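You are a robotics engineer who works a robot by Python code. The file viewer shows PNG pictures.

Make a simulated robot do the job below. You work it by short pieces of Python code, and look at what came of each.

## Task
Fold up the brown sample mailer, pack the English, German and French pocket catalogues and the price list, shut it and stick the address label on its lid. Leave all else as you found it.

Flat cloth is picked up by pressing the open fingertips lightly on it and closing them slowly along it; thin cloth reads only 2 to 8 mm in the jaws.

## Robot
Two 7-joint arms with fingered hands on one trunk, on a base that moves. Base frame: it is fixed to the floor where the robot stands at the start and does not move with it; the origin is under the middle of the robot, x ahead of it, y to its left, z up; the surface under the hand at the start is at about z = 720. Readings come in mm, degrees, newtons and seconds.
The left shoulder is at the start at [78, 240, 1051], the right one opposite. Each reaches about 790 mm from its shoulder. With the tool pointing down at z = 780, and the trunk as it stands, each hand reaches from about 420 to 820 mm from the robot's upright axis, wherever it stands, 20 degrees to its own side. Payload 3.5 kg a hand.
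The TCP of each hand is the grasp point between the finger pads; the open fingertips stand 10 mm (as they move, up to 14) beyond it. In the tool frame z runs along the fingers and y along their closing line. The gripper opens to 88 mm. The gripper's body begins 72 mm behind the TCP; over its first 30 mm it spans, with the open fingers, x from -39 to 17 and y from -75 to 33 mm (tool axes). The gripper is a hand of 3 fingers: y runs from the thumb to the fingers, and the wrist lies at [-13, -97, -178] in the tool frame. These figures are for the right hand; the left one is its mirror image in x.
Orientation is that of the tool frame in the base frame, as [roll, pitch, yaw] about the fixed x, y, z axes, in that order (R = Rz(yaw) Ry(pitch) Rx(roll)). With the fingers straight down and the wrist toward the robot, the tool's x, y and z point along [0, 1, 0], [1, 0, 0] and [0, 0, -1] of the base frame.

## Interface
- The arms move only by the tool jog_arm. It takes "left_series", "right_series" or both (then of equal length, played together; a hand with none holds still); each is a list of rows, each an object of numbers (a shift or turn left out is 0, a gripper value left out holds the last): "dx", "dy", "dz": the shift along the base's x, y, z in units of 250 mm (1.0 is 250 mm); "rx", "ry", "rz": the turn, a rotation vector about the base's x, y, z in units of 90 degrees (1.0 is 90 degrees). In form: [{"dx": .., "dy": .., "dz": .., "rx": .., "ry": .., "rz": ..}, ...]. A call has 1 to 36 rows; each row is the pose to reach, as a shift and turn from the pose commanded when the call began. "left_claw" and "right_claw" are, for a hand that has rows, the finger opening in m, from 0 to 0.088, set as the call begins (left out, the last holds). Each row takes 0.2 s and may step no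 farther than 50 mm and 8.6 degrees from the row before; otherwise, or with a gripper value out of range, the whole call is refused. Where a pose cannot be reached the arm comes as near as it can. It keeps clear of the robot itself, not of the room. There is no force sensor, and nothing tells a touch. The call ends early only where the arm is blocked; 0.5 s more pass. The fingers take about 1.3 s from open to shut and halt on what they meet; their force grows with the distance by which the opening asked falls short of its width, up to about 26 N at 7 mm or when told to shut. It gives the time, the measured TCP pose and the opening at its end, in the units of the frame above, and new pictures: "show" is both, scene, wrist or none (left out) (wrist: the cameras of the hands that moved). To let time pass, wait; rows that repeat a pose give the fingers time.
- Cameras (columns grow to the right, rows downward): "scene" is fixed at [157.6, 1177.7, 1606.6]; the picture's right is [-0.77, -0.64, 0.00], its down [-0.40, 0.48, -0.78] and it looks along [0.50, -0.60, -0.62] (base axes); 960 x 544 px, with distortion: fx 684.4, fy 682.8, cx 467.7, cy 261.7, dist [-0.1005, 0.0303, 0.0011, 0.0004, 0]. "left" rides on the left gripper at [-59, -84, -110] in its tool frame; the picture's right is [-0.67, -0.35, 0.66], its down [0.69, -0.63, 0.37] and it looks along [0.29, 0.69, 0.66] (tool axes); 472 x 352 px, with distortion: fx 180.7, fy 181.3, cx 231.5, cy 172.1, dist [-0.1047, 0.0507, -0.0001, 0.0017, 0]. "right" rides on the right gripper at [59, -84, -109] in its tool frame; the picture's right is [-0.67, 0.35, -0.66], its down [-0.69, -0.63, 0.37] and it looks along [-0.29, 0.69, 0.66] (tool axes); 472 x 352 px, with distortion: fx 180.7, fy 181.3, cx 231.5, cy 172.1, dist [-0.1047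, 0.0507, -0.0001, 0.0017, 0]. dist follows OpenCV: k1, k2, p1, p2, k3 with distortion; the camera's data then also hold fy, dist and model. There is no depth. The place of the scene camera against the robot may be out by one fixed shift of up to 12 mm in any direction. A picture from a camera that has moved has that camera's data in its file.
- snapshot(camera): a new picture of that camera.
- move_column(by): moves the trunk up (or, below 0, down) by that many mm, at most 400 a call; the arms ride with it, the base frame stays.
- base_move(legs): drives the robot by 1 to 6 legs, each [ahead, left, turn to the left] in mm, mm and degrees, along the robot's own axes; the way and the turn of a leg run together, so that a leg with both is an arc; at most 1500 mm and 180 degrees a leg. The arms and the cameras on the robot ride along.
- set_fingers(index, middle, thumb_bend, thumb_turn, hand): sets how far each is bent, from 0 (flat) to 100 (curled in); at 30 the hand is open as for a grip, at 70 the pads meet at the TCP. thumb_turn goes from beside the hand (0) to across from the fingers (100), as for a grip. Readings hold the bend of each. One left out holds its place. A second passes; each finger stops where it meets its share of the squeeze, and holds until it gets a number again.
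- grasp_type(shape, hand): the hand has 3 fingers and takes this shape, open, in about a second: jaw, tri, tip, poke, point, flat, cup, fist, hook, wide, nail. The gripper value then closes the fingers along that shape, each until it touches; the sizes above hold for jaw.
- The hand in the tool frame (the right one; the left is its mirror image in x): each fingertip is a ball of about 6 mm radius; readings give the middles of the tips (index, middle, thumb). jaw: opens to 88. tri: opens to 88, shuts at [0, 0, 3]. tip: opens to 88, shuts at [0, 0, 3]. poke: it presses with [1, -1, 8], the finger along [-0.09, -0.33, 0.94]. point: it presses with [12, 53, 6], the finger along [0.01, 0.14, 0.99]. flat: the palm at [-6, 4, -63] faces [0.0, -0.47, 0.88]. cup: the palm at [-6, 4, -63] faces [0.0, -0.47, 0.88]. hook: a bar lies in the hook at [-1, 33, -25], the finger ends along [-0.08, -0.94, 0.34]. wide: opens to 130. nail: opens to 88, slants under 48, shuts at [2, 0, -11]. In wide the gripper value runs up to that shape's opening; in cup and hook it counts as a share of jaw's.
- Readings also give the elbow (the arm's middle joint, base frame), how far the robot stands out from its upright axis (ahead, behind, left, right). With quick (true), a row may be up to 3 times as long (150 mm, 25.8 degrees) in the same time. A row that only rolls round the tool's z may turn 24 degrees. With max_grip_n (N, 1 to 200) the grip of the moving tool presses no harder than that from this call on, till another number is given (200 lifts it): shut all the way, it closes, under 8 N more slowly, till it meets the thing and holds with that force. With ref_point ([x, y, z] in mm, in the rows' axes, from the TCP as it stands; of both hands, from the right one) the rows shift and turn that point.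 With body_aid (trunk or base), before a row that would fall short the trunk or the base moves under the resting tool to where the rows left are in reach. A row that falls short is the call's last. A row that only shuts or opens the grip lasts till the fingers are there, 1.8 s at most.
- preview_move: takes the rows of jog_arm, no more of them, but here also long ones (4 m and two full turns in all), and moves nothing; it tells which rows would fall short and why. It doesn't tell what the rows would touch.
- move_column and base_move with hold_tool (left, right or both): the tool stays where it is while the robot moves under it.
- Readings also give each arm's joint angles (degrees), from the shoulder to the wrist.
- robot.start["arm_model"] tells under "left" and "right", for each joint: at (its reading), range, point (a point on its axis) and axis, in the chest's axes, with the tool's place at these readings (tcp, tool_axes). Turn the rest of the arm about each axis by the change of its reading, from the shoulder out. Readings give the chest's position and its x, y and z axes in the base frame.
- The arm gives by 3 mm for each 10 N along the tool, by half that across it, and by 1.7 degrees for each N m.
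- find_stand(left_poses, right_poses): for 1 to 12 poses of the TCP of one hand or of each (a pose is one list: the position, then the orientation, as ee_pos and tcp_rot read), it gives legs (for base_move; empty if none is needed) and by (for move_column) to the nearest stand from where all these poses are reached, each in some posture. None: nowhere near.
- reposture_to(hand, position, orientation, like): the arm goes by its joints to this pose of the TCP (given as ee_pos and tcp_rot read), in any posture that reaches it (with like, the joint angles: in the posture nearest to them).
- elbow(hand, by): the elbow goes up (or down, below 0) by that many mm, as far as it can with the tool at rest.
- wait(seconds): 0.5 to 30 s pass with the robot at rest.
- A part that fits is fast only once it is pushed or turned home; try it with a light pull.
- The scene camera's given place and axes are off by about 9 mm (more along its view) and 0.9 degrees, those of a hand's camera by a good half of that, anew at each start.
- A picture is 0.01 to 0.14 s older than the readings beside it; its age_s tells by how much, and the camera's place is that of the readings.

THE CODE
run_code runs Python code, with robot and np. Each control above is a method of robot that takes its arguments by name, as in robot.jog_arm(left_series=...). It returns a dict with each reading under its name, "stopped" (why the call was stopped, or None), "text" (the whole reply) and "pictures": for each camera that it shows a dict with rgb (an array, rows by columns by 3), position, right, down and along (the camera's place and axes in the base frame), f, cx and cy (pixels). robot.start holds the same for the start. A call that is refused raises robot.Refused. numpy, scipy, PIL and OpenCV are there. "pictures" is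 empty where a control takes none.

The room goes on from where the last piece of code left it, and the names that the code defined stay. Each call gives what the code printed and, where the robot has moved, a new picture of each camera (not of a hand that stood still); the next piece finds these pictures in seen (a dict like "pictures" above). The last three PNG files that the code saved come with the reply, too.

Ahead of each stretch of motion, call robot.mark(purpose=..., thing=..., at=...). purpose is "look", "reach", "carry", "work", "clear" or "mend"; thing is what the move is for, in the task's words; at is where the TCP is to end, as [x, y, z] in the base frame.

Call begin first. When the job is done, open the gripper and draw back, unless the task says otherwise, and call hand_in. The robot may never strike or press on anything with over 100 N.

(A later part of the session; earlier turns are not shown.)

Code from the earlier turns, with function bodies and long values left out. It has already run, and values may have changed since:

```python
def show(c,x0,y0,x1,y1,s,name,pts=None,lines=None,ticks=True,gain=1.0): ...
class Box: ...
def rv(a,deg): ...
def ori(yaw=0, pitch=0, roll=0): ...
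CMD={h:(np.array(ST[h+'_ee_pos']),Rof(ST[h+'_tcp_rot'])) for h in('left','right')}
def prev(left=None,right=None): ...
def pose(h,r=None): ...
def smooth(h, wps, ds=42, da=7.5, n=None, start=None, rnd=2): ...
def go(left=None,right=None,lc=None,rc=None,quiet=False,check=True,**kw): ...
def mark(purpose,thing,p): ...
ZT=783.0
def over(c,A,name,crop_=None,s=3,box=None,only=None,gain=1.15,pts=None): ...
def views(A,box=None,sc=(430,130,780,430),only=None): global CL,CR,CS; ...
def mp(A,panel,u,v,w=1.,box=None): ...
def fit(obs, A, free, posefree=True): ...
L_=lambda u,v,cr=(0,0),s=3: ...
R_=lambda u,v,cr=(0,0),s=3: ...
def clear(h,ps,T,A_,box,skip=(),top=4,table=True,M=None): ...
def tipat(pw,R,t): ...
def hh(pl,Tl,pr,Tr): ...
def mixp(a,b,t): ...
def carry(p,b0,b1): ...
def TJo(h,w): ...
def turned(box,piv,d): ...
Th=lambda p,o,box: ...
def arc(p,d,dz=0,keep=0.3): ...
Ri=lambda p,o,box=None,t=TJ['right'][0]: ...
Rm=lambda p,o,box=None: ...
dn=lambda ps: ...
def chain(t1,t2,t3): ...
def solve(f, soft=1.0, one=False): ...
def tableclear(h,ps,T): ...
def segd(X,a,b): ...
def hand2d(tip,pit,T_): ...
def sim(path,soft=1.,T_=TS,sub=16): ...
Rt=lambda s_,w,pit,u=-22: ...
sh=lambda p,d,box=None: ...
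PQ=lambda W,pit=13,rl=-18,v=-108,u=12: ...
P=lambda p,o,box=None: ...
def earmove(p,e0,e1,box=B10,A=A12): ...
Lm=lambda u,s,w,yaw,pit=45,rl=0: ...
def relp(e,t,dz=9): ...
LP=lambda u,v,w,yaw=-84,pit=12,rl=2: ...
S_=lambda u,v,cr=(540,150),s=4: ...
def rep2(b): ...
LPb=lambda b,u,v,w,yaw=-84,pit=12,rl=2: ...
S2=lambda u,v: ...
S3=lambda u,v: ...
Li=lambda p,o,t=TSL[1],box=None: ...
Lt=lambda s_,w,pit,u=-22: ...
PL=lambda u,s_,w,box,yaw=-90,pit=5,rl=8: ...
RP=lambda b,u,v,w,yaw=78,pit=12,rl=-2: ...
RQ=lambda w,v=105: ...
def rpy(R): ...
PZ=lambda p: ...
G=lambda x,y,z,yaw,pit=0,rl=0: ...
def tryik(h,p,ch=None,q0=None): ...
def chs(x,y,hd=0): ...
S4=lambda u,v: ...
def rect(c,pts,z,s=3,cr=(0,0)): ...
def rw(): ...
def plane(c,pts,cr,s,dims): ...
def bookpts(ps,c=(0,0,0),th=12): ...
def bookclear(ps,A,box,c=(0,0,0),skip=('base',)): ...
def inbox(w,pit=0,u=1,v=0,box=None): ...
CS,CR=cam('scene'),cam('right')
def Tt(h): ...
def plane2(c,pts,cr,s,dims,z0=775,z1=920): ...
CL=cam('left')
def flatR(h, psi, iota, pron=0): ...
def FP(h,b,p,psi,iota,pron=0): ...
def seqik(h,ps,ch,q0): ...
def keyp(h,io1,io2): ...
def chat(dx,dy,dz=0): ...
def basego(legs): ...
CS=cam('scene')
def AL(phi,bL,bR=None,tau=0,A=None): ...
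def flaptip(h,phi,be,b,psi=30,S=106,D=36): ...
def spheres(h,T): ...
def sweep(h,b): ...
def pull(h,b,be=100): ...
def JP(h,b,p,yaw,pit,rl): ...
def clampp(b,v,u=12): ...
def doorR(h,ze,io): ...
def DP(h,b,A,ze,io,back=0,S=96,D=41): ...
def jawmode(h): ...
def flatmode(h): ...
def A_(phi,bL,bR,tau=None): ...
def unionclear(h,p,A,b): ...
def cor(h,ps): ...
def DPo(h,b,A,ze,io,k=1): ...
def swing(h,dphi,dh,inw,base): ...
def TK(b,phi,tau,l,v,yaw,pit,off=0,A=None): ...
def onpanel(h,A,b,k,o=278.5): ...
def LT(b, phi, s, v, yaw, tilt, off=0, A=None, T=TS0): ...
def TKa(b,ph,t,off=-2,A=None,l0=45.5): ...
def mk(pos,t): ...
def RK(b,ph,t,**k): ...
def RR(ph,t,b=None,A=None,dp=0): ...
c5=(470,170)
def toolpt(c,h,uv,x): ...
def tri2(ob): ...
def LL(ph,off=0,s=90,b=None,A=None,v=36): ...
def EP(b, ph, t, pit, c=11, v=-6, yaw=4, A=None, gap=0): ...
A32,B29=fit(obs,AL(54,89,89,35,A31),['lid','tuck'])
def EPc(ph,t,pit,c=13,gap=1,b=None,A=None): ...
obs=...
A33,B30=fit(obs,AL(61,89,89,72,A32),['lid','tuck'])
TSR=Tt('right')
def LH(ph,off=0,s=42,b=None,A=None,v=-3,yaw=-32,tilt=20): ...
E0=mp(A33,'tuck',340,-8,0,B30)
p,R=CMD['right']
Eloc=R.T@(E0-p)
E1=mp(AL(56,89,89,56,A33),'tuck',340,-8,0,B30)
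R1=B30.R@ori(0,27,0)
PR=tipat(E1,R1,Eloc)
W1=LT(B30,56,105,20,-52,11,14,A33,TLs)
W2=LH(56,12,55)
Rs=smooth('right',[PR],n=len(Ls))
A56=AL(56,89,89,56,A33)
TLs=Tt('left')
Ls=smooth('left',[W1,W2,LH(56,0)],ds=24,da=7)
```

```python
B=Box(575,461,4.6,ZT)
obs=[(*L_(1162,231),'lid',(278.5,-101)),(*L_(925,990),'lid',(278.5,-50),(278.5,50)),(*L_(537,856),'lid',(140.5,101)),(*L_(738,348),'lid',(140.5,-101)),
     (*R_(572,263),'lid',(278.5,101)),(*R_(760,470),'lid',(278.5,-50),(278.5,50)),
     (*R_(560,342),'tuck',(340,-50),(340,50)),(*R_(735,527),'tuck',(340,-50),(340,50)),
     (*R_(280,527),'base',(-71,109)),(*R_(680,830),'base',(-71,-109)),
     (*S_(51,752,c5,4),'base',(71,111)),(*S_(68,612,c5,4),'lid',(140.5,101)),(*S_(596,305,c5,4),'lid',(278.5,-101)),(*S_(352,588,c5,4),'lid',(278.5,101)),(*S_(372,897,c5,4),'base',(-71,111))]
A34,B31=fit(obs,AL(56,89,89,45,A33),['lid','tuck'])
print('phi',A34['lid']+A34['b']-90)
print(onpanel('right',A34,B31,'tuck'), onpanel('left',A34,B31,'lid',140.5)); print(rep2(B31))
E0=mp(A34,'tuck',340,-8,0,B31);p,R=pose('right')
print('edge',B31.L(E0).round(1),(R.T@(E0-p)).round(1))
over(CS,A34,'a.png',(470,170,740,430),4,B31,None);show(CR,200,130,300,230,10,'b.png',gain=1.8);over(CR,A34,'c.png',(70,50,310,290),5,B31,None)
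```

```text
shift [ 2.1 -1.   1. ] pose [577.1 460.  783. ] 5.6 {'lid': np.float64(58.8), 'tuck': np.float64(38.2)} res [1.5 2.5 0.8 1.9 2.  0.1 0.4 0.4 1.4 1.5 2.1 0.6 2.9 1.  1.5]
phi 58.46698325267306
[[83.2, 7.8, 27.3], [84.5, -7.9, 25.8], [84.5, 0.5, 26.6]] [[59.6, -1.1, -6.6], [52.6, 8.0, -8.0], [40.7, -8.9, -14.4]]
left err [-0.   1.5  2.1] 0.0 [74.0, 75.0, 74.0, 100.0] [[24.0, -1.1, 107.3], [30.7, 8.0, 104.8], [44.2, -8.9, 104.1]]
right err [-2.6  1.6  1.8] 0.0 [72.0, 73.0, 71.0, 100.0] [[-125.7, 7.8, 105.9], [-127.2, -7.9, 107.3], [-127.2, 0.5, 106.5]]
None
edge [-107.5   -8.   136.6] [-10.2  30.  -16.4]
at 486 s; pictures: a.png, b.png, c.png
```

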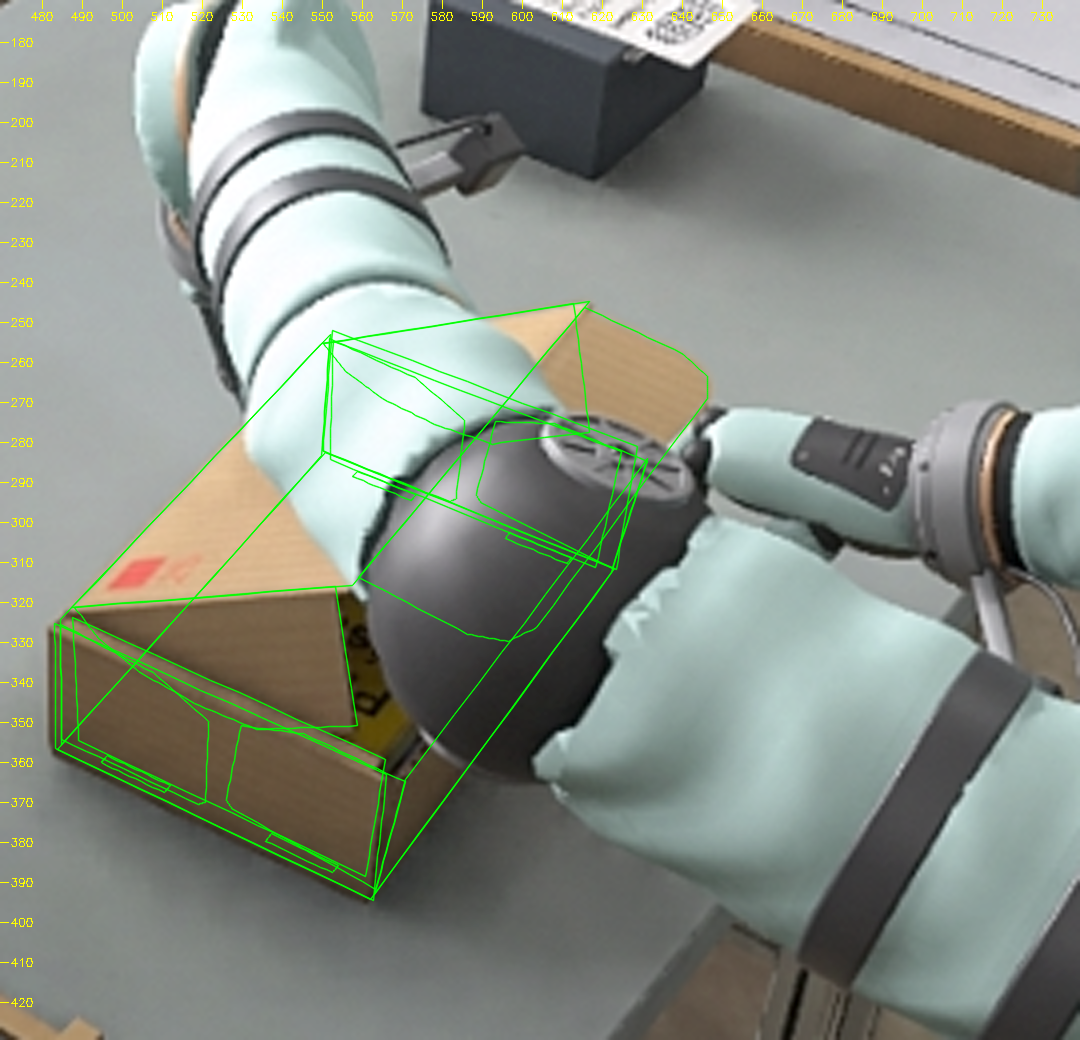

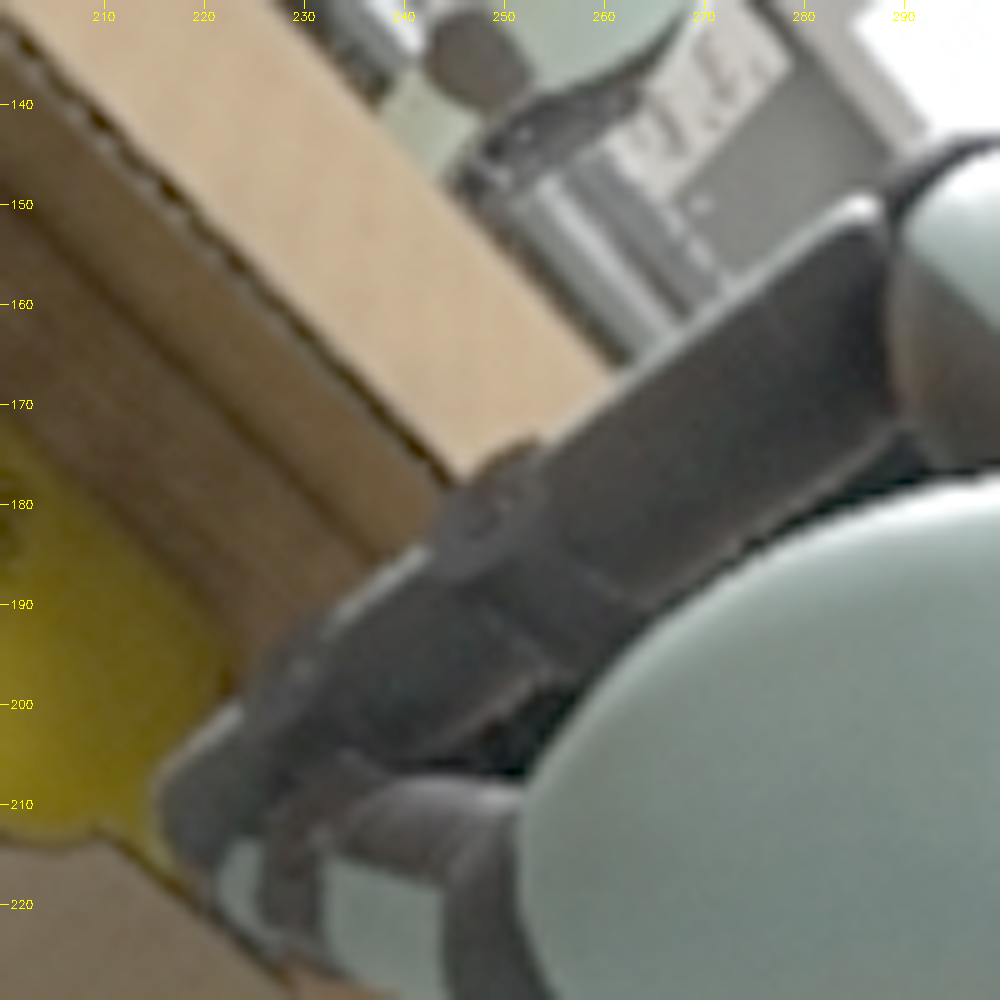

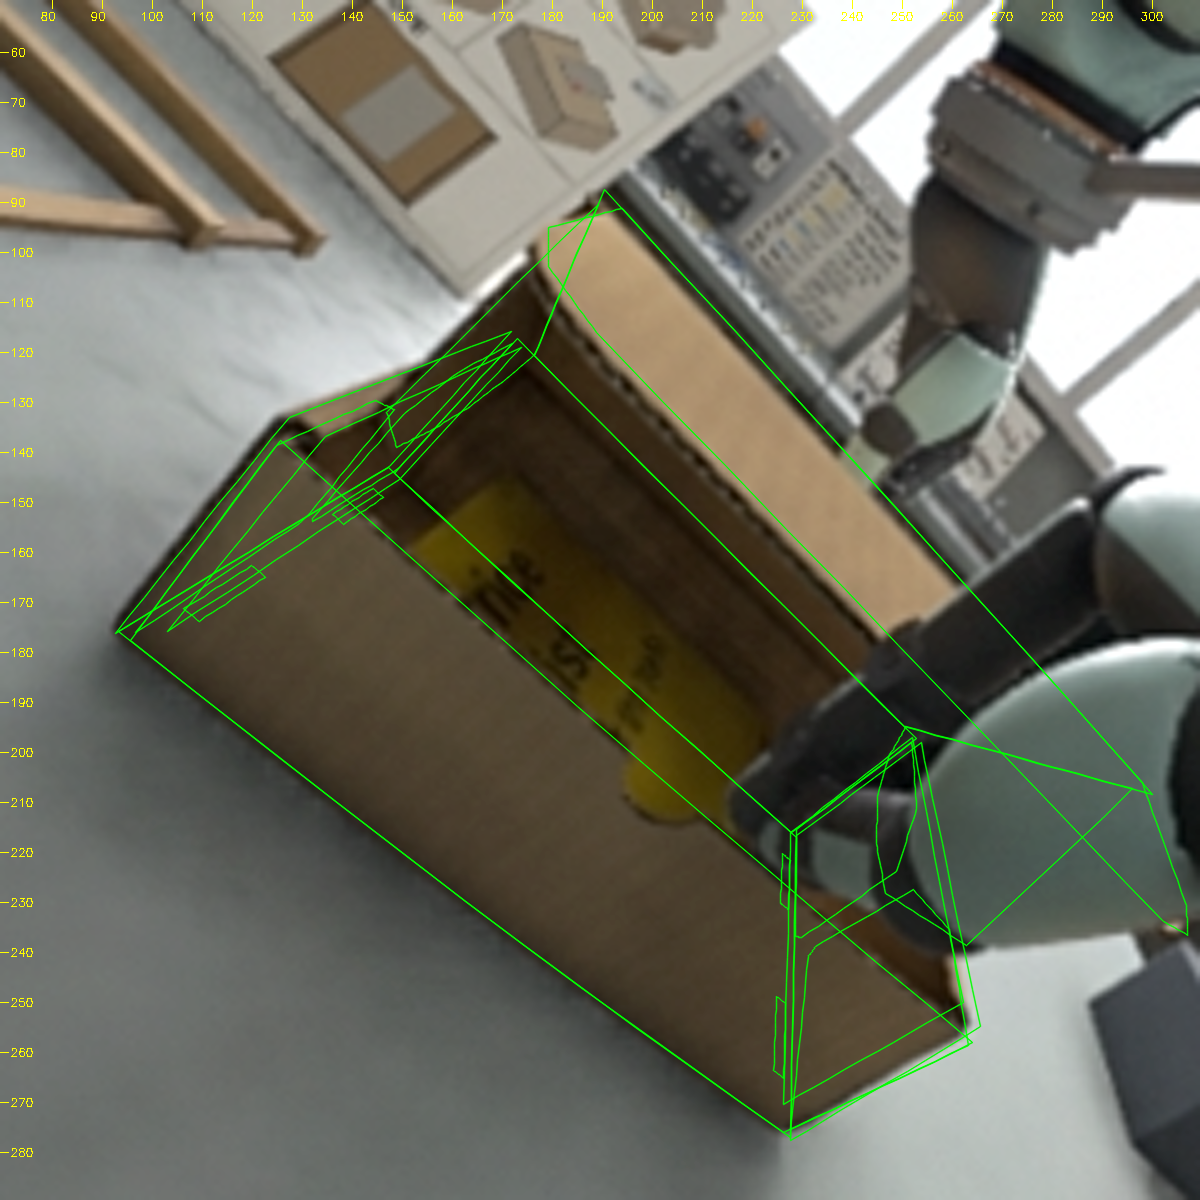

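```python
TLs=Tt('left'); TSR=Tt('right')
eL=B31.R@np.array([0,-1.5,-2.0]); eR=B31.R@np.array([2.4,-1.4,-1.8])
def LH(ph,off=0,s=34,b=None,A=None,v=-2,yaw=-32,tilt=20): p,R=LT(b or B31,ph,s,v,yaw,tilt,off,A or A34,TLs); return (p+eL,R)
def EQ(ph,t,pit,q=(16.5,-6),gap=0,b=None,A=None):
    b=b or B31; E=mp(AL(ph,89,89,t,A or A34),'tuck',340,0,0,b); R=b.R@ori(0,pit,0)
    p,R=tipat(E,R,np.array([-2.7,q[0]+0.8*gap,q[1]+0.6*gap])); return (p+eR,R)
stroke=[(55.5,36,8,4),(55.5,44,9,1),(55.5,52,12,0),(55.5,60,16,0),(55.5,68,20,0),(55.5,76,24,0)]
S2=[EQ(ph,t,pit,gap=g) for ph,t,pit,g in stroke]
mid=mixp(CMD['right'],S2[0],0.5) if False else None
Rs=smooth('right',[(B31.W([-128,0,128]),B31.R@ori(0,17,0)),S2[0]],ds=16,da=7)+S2[1:]
Ls=smooth('left',[LH(57,3,42),LH(55.5,-0.5)],ds=10)
print(len(Rs),len(Ls),prev(left=Ls+[Ls[-1]]*(len(Rs)-len(Ls)),right=Rs))
A55=AL(55.5,89,89,38,A34)
for r in Rs: print(B31.L(r[0]-eR).round(0),clear('right',(r[0]-eR,r[1]),TSR,A55,B31,top=1))
print(B31.L(Ls[-1][0]-eL+Ls[-1][1]@TLs[0]).round(1))
```

```text
9 3 every row is in reach
left fingertips at the last pose, as now bent (base frame): [[616.0, 460.0, 881.0], [623.0, 470.0, 880.0], [638.0, 455.0, 878.0]]
right fingertips at the last pose, as now bent (base frame): [[477.0, 458.0, 877.0], [478.0, 444.0, 877.0], [476.0, 451.0, 877.0]]
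[-128.    2.  116.] [(3.6, 'tuck', 'mid4')]
[-129.    2.  128.] [(5.6, 'tuck', 'mid5')]
[-125.    2.  138.] [(4.5, 'tuck', 'mid5')]
[-123.    3.  142.] [(4.7, 'tuck', 'mid6')]
[-119.    3.  131.] [(-4.8, 'tuck', 'mid5')]
[-116.    3.  122.] [(-5.2, 'tuck', 'mid4')]
[-113.    3.  113.] [(-3.6, 'tuck', 'mid3')]
[-108.    3.  104.] [(-5.9, 'tuck', 'idx3')]
[-102.    3.   96.] [(-8.2, 'tuck', 'mid2')]
[ 40.3  -2.5 100.3]
at 486 s; pictures: scene
```

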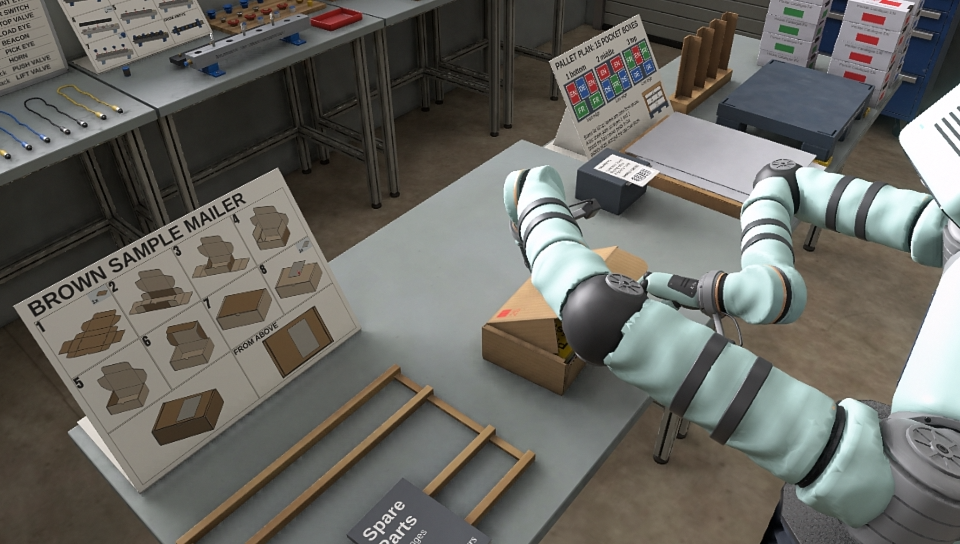

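```python
mark('work','tuck flap of the lid',Rs[-1])
go(left=Ls,right=Rs)
A35=AL(55.5,89,89,76,A34)
print(rep2(B31)); print(onpanel('right',A35,B31,'tuck'), onpanel('left',A35,B31,'lid',140.5)); print(Tt('right'),Tt('left'))
views(A35,B31,sc=(470,170,740,430))
```

```text
left tcp [49.6 -4.9 94.7] err [0.2 0.5 0.5] [0.3 0.1 0.1] open 0.0 tips [[43.0, -5.2, 97.3], [49.0, 5.2, 96.4], [63.0, -11.2, 95.6]] q [111.0, 30.0, -92.0, 51.0, 132.0, -71.0, 37.0]
right tcp [-97.8   0.5  94.6] err [-0.4  2.2 -0.1] [ 0.  -0.5 -0. ] open 0.0 tips [[-99.6, 5.9, 91.2], [-98.4, -10.1, 93.8], [-96.1, -1.6, 95.4]] q [86.0, 36.0, -71.0, 125.0, 59.0, -124.0, 134.0]
left err [0.2 0.5 0.5] 0.0 [74.0, 75.0, 74.0, 100.0] [[40.9, -4.8, 97.3], [47.1, 5.6, 96.4], [60.9, -11.1, 95.6]]
right err [-0.4  2.2 -0.1] 0.0 [72.0, 73.0, 72.0, 100.0] [[-101.4, 8.9, 91.2], [-100.5, -7.1, 93.8], [-98.1, 1.3, 95.4]]
None
[[82.3, 8.9, 3.9], [79.9, -7.1, 2.6], [77.0, 1.3, 2.9]] [[40.3, -4.8, -4.9], [34.7, 5.6, -7.6], [22.9, -11.1, -14.8]]
[[  5.4  -3.    2.4]
 [-10.6  -1.1   0.4]
 [ -2.2   1.8  -0.1]] [[-3.9 -5.9 -0.2]
 [ 8.1 -6.2 -1.4]
 [ 0.9 13.8 -5.5]]
at 489 s; pictures: scene, right, left, a.png, b.png, c.png
```

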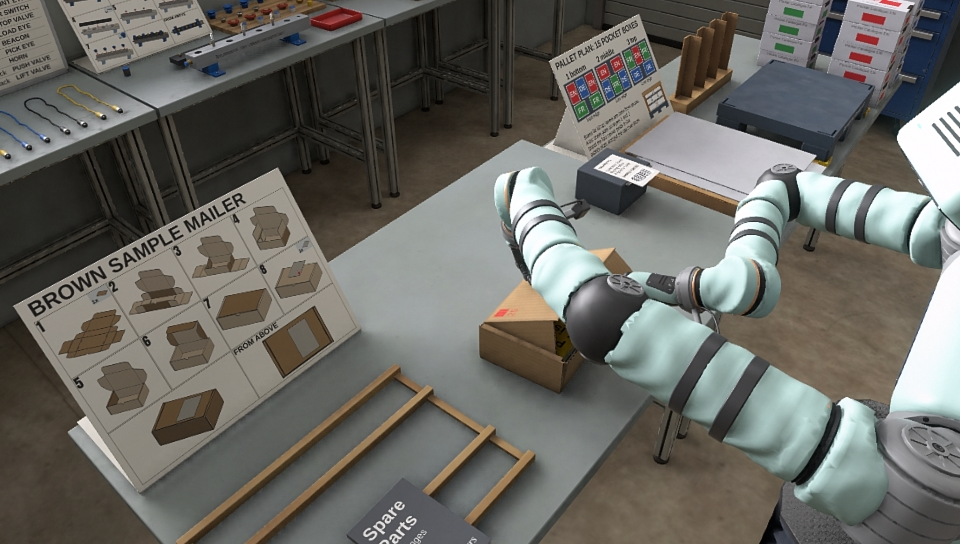

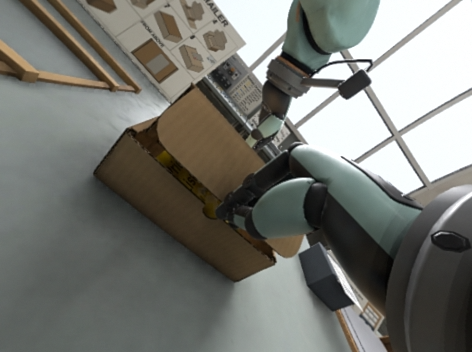

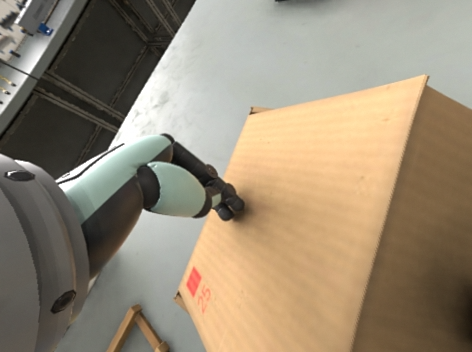

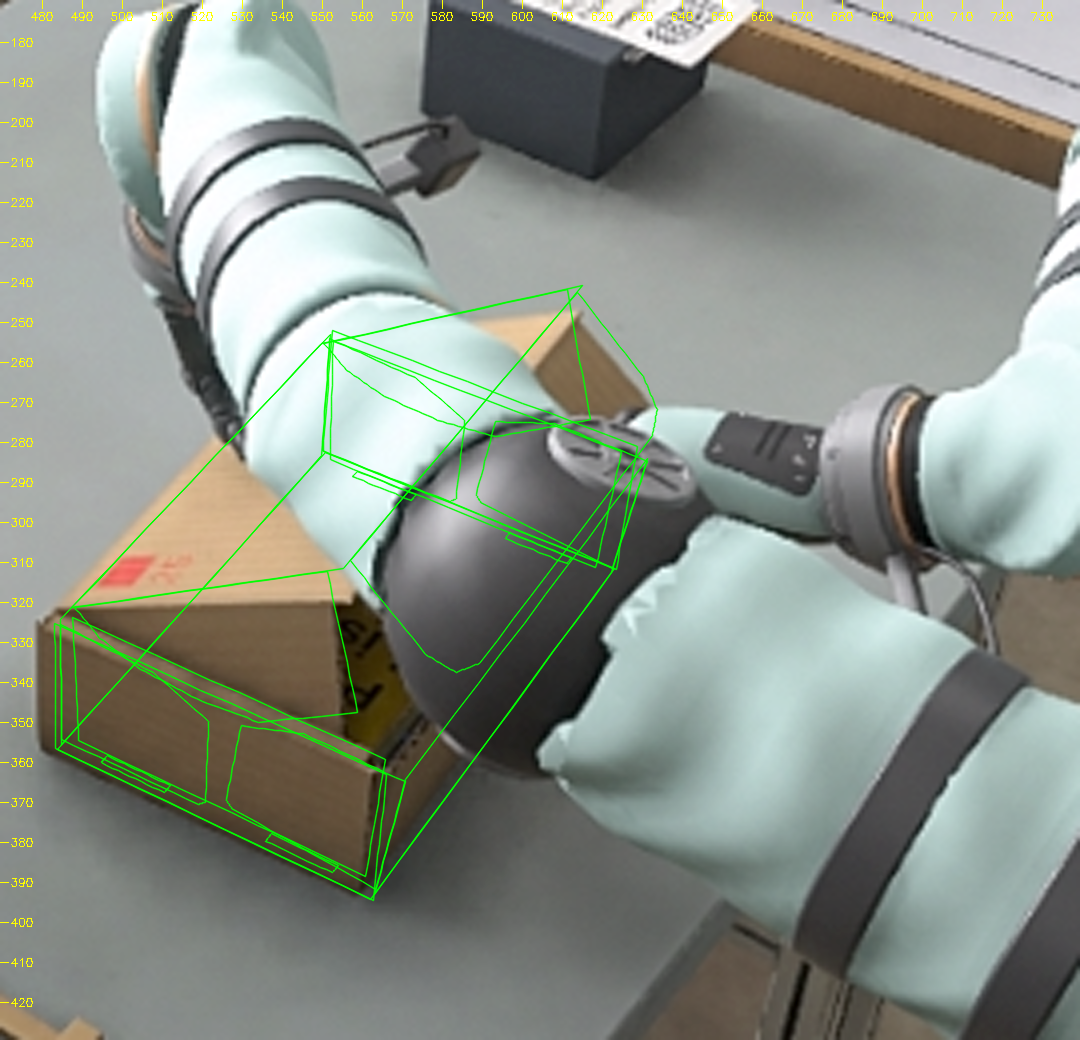

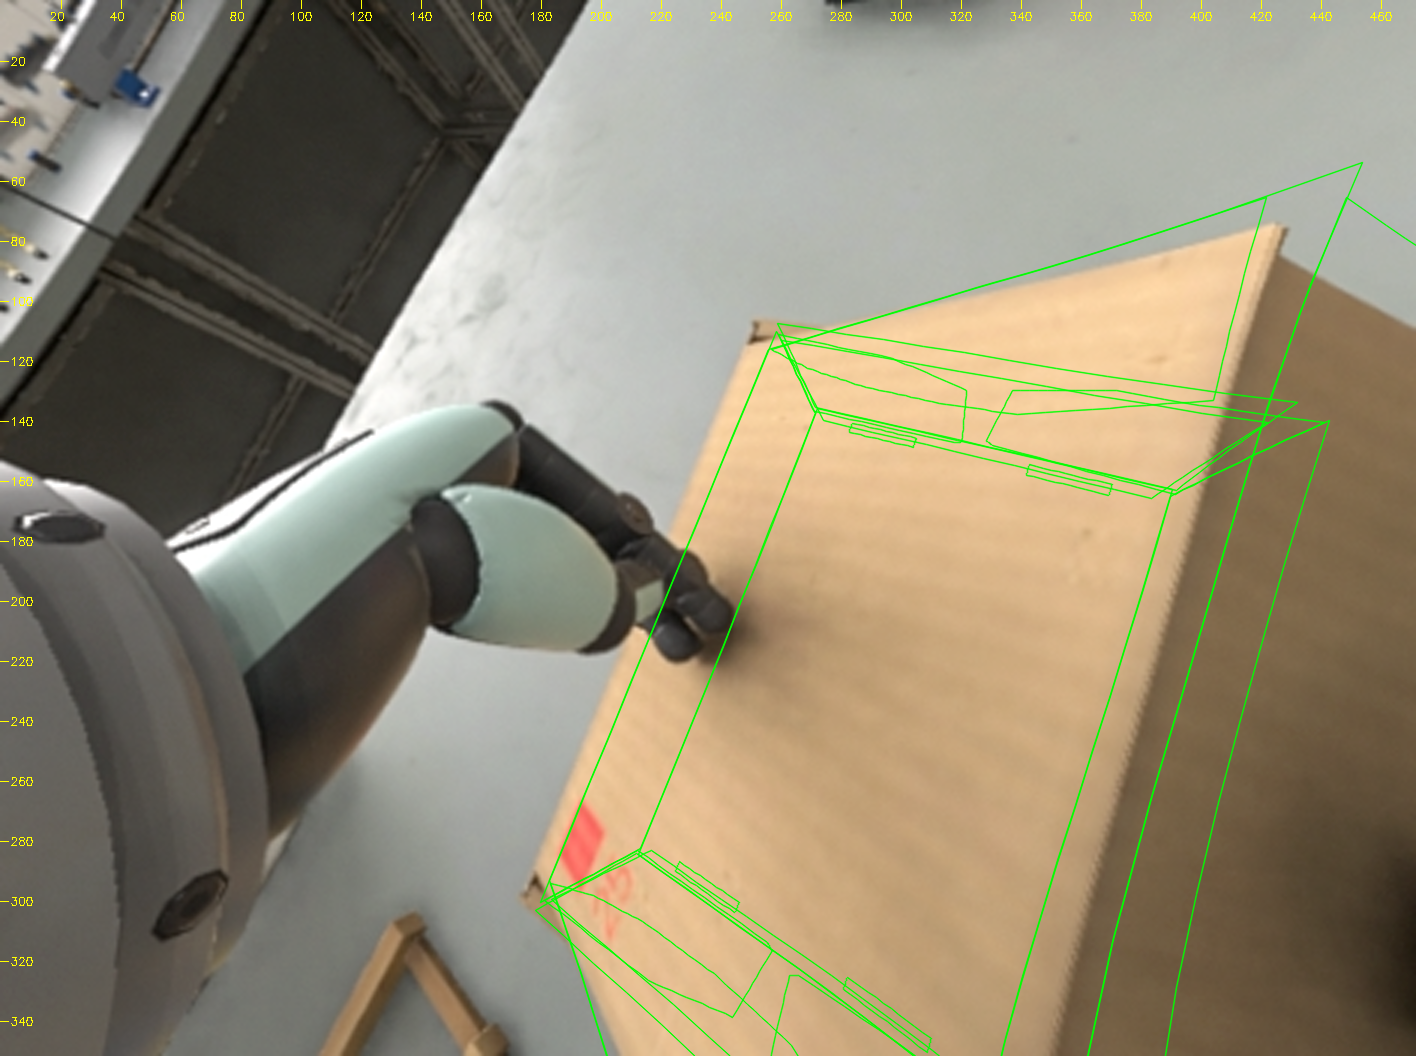

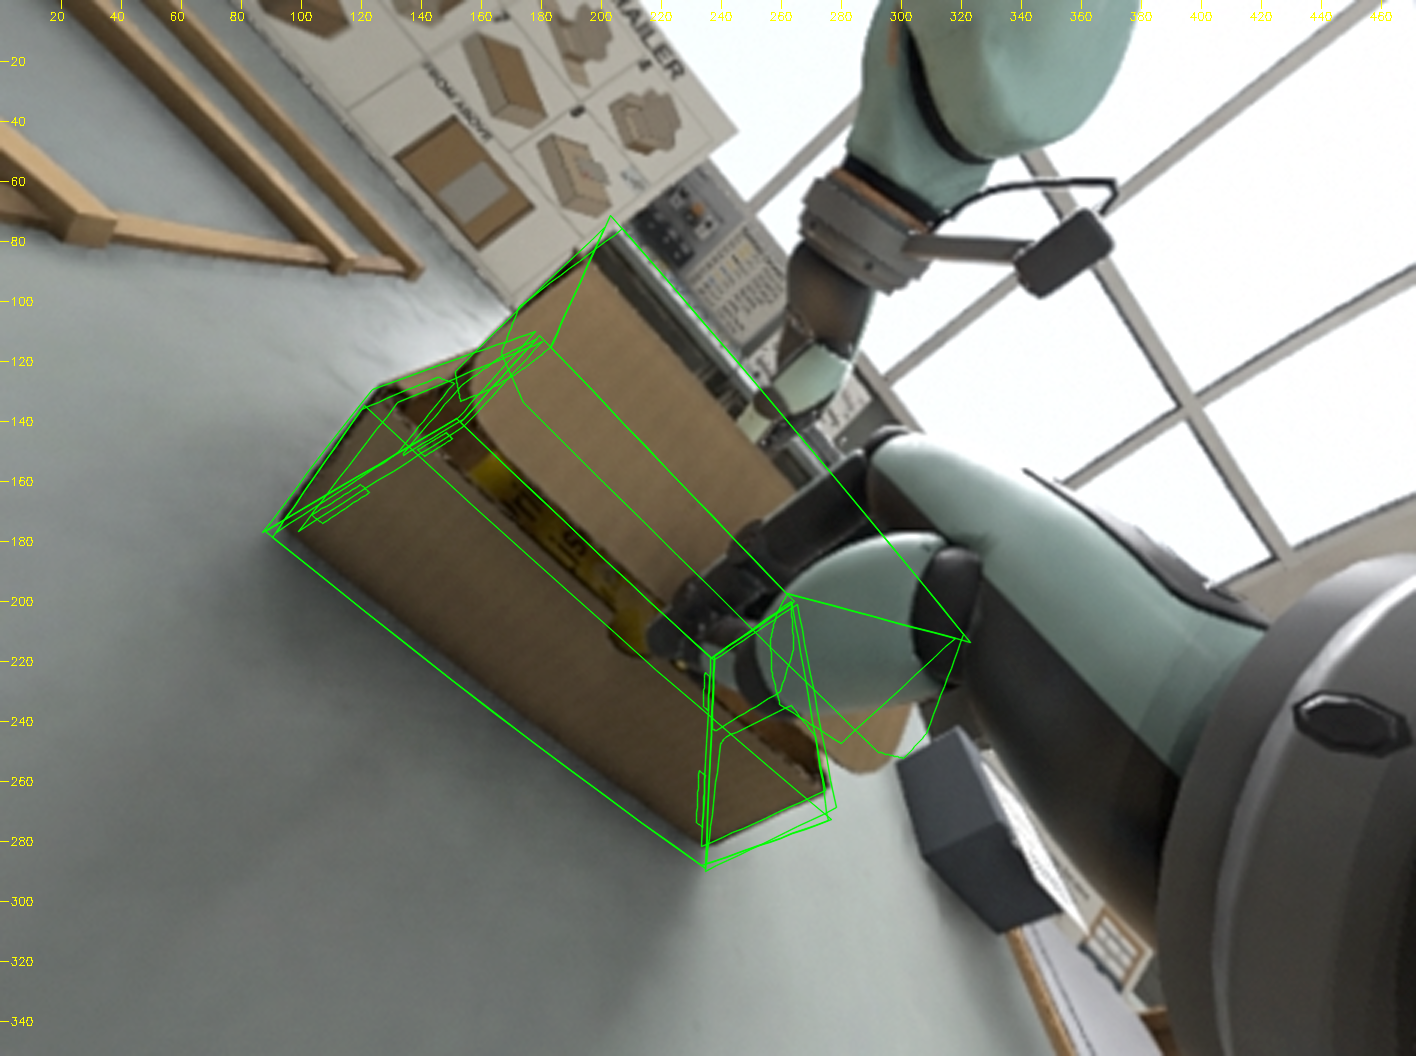

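```python
B=Box(582,460,5.6,ZT)
obs=[(*L_(1285,228),'lid',(278.5,-101)),(*L_(1062,990),'lid',(278.5,-50),(278.5,50)),(*L_(540,882),'lid',(140.5,101)),(*L_(755,341),'lid',(140.5,-101)),
     (*R_(584,247),'lid',(278.5,101)),(*R_(760,452),'lid',(278.5,-50),(278.5,50)),
     (*R_(510,465),'tuck',(340,-50),(340,50)),(*R_(640,596),'tuck',(340,-50),(340,50)),(*R_(810,748),'tuck',(340,-50),(340,50)),
     (*R_(283,522),'base',(-71,109)),(*R_(708,847),'base',(-71,-109)),
     (*S_(40,748,c5,4),'base',(71,111)),(*S_(58,606,c5,4),'lid',(140.5,101)),(*S_(580,311,c5,4),'lid',(278.5,-101)),(*S_(352,602,c5,4),'lid',(278.5,101)),(*S_(362,893,c5,4),'base',(-71,111))]
A35,B32=fit(obs,AL(61,89,89,74,A34),['lid','tuck'])
print('phi',A35['lid']+A35['b']-90)
print(onpanel('right',A35,B32,'tuck'), onpanel('left',A35,B32,'lid',140.5)); print(rep2(B32))
E0=mp(A35,'tuck',340,0,0,B32);p,R=pose('right')
print('edge',B32.L(E0).round(1),(R.T@(E0-p)).round(1))
over(CS,A35,'a.png',(470,170,740,430),4,B32,None);show(CR,180,160,280,260,10,'b.png',gain=2.2);over(CR,A35,'c.png',(70,50,310,290),5,B32,None)
```

```text
shift [1.6 0.5 1. ] pose [583.6 460.5 783. ] 6.6 {'lid': np.float64(62.1), 'tuck': np.float64(76.8)} res [0.5 1.2 1.5 2.2 2.9 0.2 1.5 0.6 0.4 2.1 1.5 2.  0.8 1.2 1.8 0.9]
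phi 61.771049589257274
[[71.5, 10.8, -13.7], [69.2, -5.2, -15.0], [66.2, 3.2, -14.1]] [[45.3, -5.2, -6.1], [39.3, 5.1, -8.3], [27.1, -11.8, -14.0]]
left err [0.2 0.5 0.5] 0.0 [74.0, 75.0, 74.0, 100.0] [[34.3, -5.2, 97.3], [40.6, 5.1, 96.4], [54.1, -11.8, 95.6]]
right err [-0.3  2.2 -0.1] 0.0 [72.0, 73.0, 72.0, 100.0] [[-107.8, 10.8, 91.2], [-107.2, -5.2, 93.8], [-104.6, 3.2, 95.4]]
None
edge [-91.6   0.   90.3] [-5.2 11.5 10. ]
at 489 s; pictures: a.png, b.png, c.png
```

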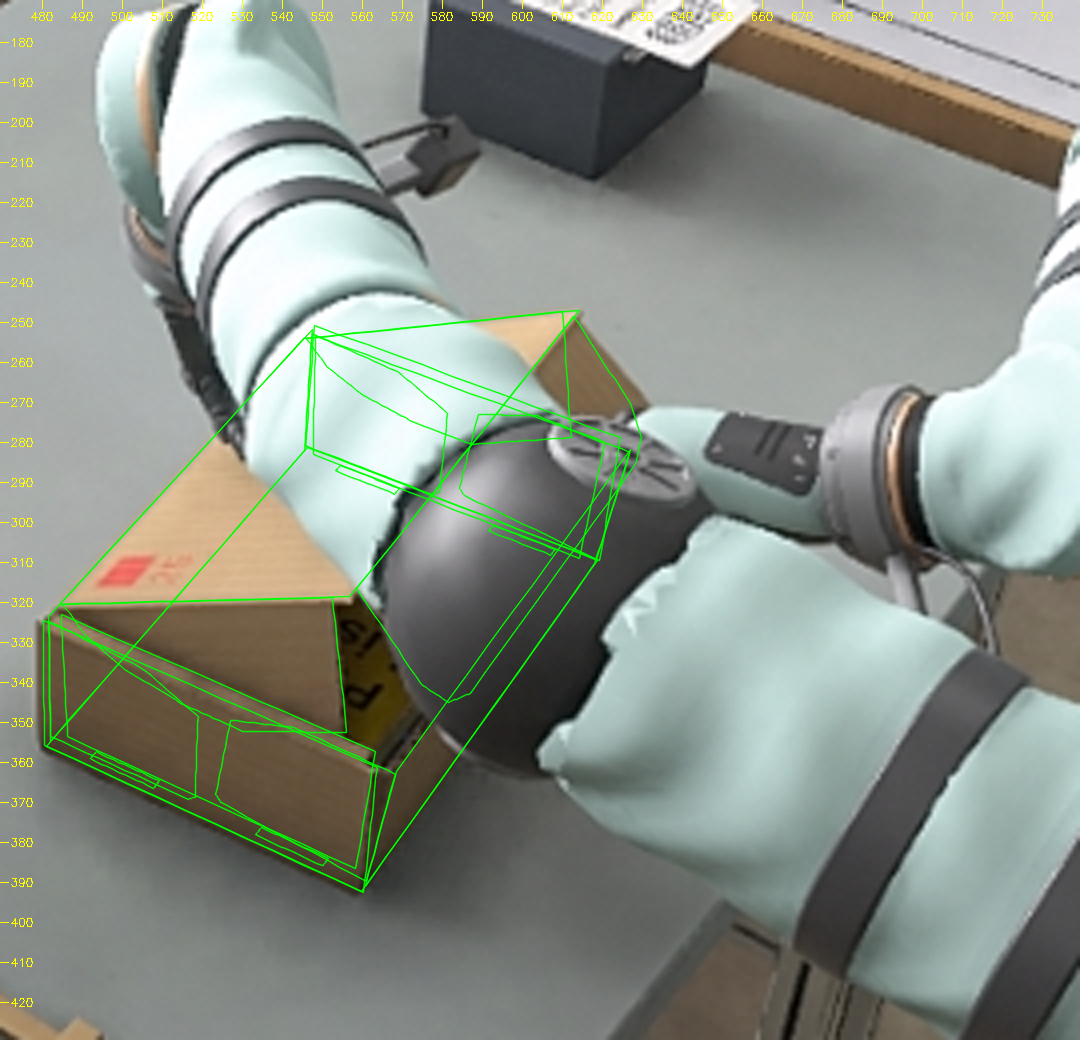

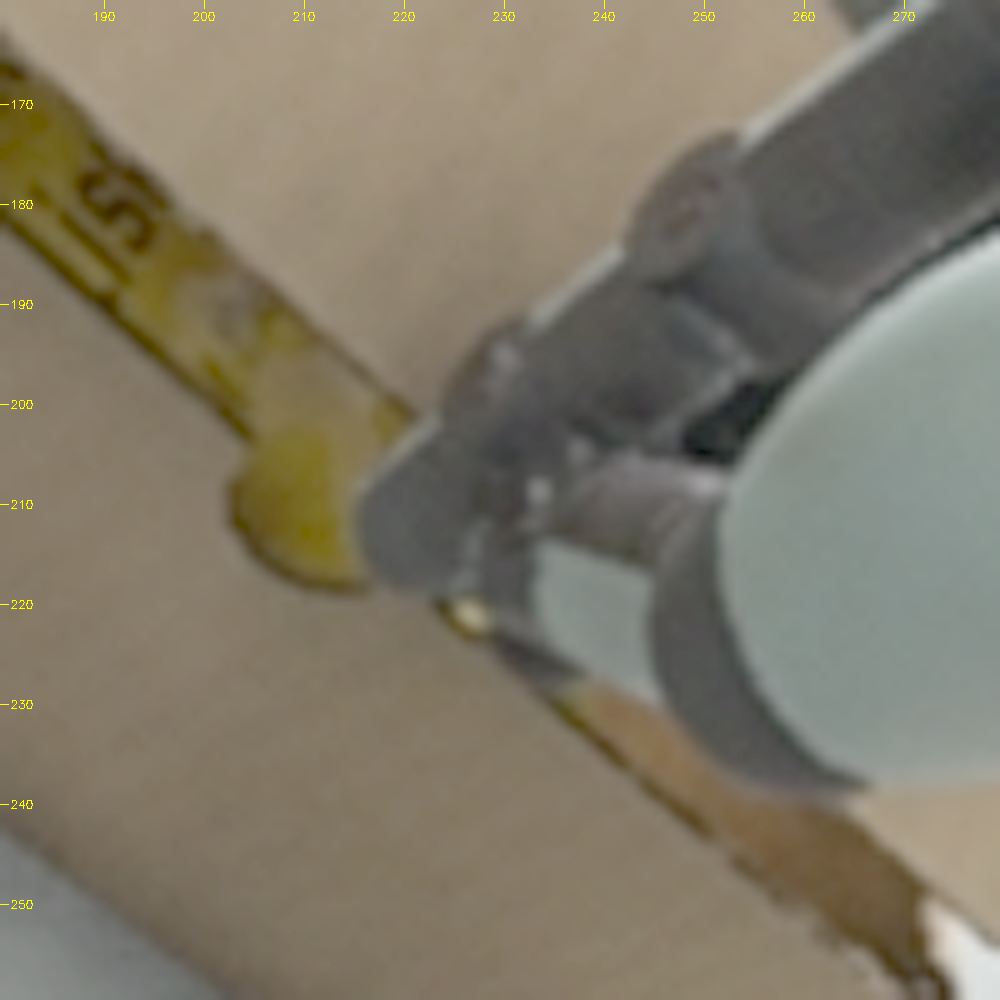

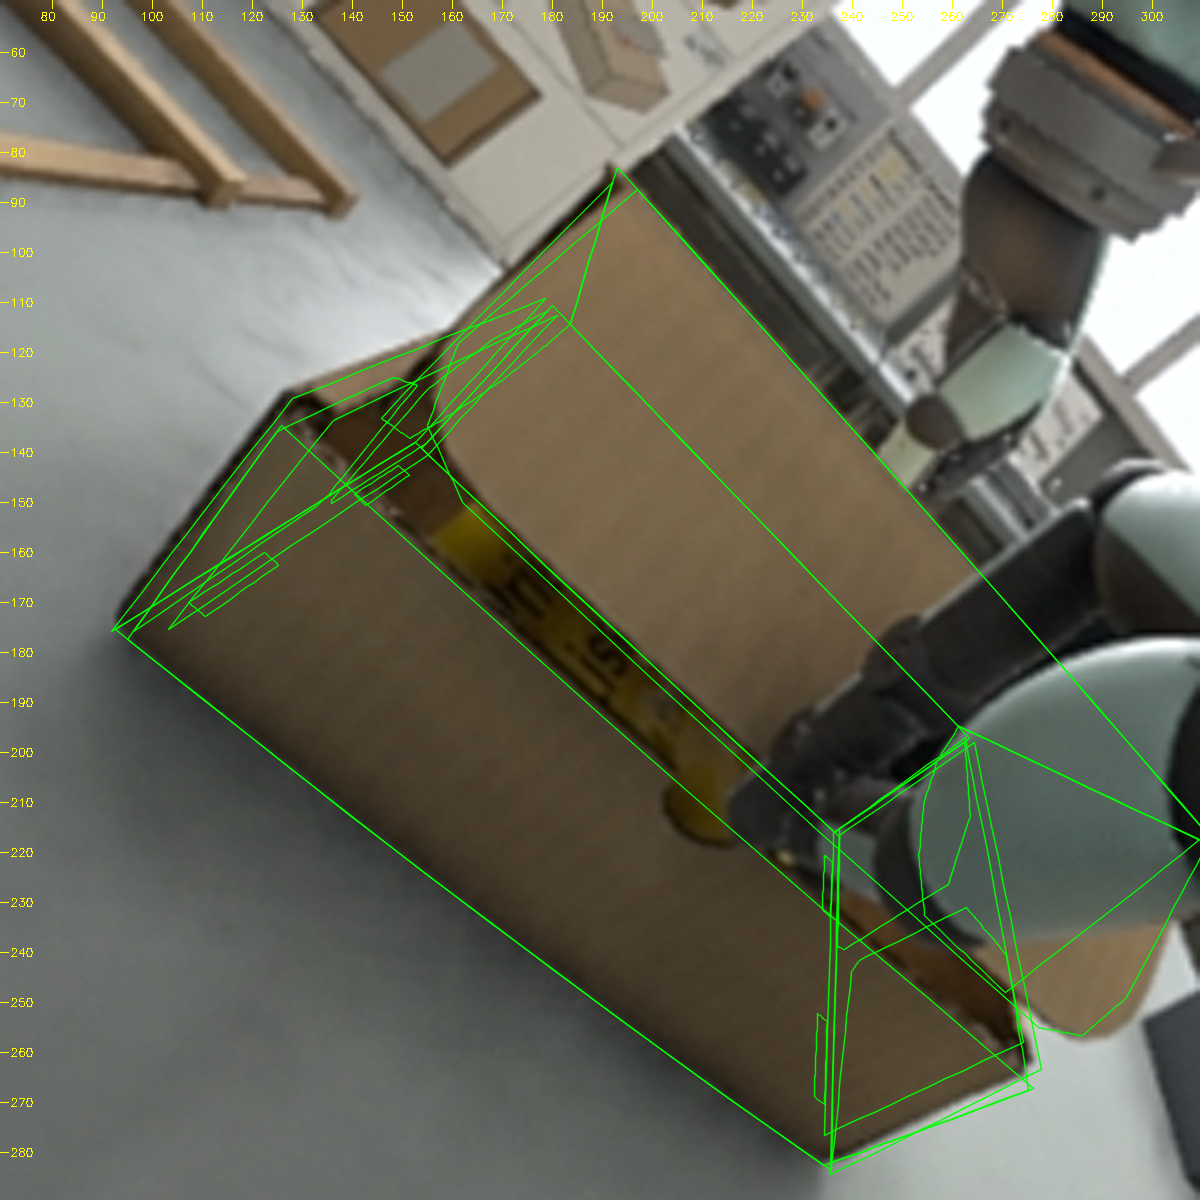

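```python
def phiof(u,w,Lt=63):
    du,dw=71.4-u,w-70.5; d=np.hypot(du,dw)
    a=np.degrees(np.arccos((138**2+d*d-Lt**2)/(2*138*d))); t=180-np.degrees(np.arccos((138**2+Lt**2-d*d)/(2*138*Lt)))
    return 90-a-np.degrees(np.arctan2(dw,du)),t
E0=np.array([-97,94.]);E1=np.array([-63,86.])
ph0=phiof(*E0)[0]
Rs=[];Ls=[];n=np.array([np.cos(np.radians(60)),0,np.sin(np.radians(60))])
fr=[0.1,0.26,0.43,0.6,0.76,0.9,1]
for f in fr:
    E=E0+(E1-E0)*f; ph,t=phiof(*E); print(E.round(1),round(ph,1),round(t,1))
    Rs.append((CMD['right'][0]+B32.R@np.array([E[0]-E0[0]+1.5*f,-2.5*f,E[1]-E0[1]]),rv([0,0,1],1*f)@CMD['right'][1]))
    Ls.append((CMD['left'][0]+B32.R@n*(45*np.radians(ph0-ph)),CMD['left'][1]))
go(left=Ls,right=Rs)
A36=AL(57,89,89,103,A35)
print(rep2(B32)); print(onpanel('right',A36,B32,'tuck'), onpanel('left',A36,B32,'lid',140.5)); print(Tt('right'),Tt('left'))
views(A36,B32,sc=(470,170,740,430))
```

```text
[-93.6  93.2] 60.8 74.2
[-88.2  91.9] 59.7 80.4
[-82.4  90.6] 58.6 86.6
[-76.6  89.2] 57.8 92.5
[-71.2  87.9] 57.3 97.9
[-66.4  86.8] 56.9 102.5
[-63.  86.] 56.8 105.7
left tcp [43.9 -3.9 98.9] err [-0.4  0.6  1.4] [0.2 0.1 0.1] open 0.0 tips [[37.4, -4.1, 101.5], [43.5, 6.2, 100.6], [57.3, -10.4, 99.8]] q [112.0, 30.0, -92.0, 50.0, 132.0, -72.0, 37.0]
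right tcp [-69.9   0.6  87.7] err [-1.2  0.8  1. ] [ 0.3 -0.6 -0.4] open 0.0 tips [[-67.5, 5.8, 85.8], [-70.8, -8.1, 85.2], [-69.0, -0.2, 86.9]] q [86.0, 38.0, -72.0, 118.0, 52.0, -112.0, 126.0]
left err [-0.4  0.6  1.4] 0.0 [74.0, 75.0, 74.0, 100.0] [[35.6, -5.0, 101.5], [41.9, 5.2, 100.6], [55.4, -11.7, 99.8]]
right err [-1.2  0.8  1. ] 0.0 [70.0, 73.0, 70.0, 100.0] [[-69.0, 6.6, 85.8], [-72.5, -7.2, 85.2], [-70.7, 0.7, 86.9]]
None
[[64.7, 6.6, -2.7], [66.4, -7.2, -5.8], [64.2, 0.7, -4.6]] [[46.9, -5.0, -6.6], [41.1, 5.2, -9.2], [29.3, -11.7, -15.9]]
[[ 5.1  1.4  2.8]
 [-8.7 -1.9  1.8]
 [-0.8  0.4  1.1]] [[-3.9 -5.9 -0.2]
 [ 8.1 -6.2 -1.4]
 [ 0.9 13.8 -5.5]]
at 491 s; pictures: scene, right, left, a.png, b.png, c.png
```

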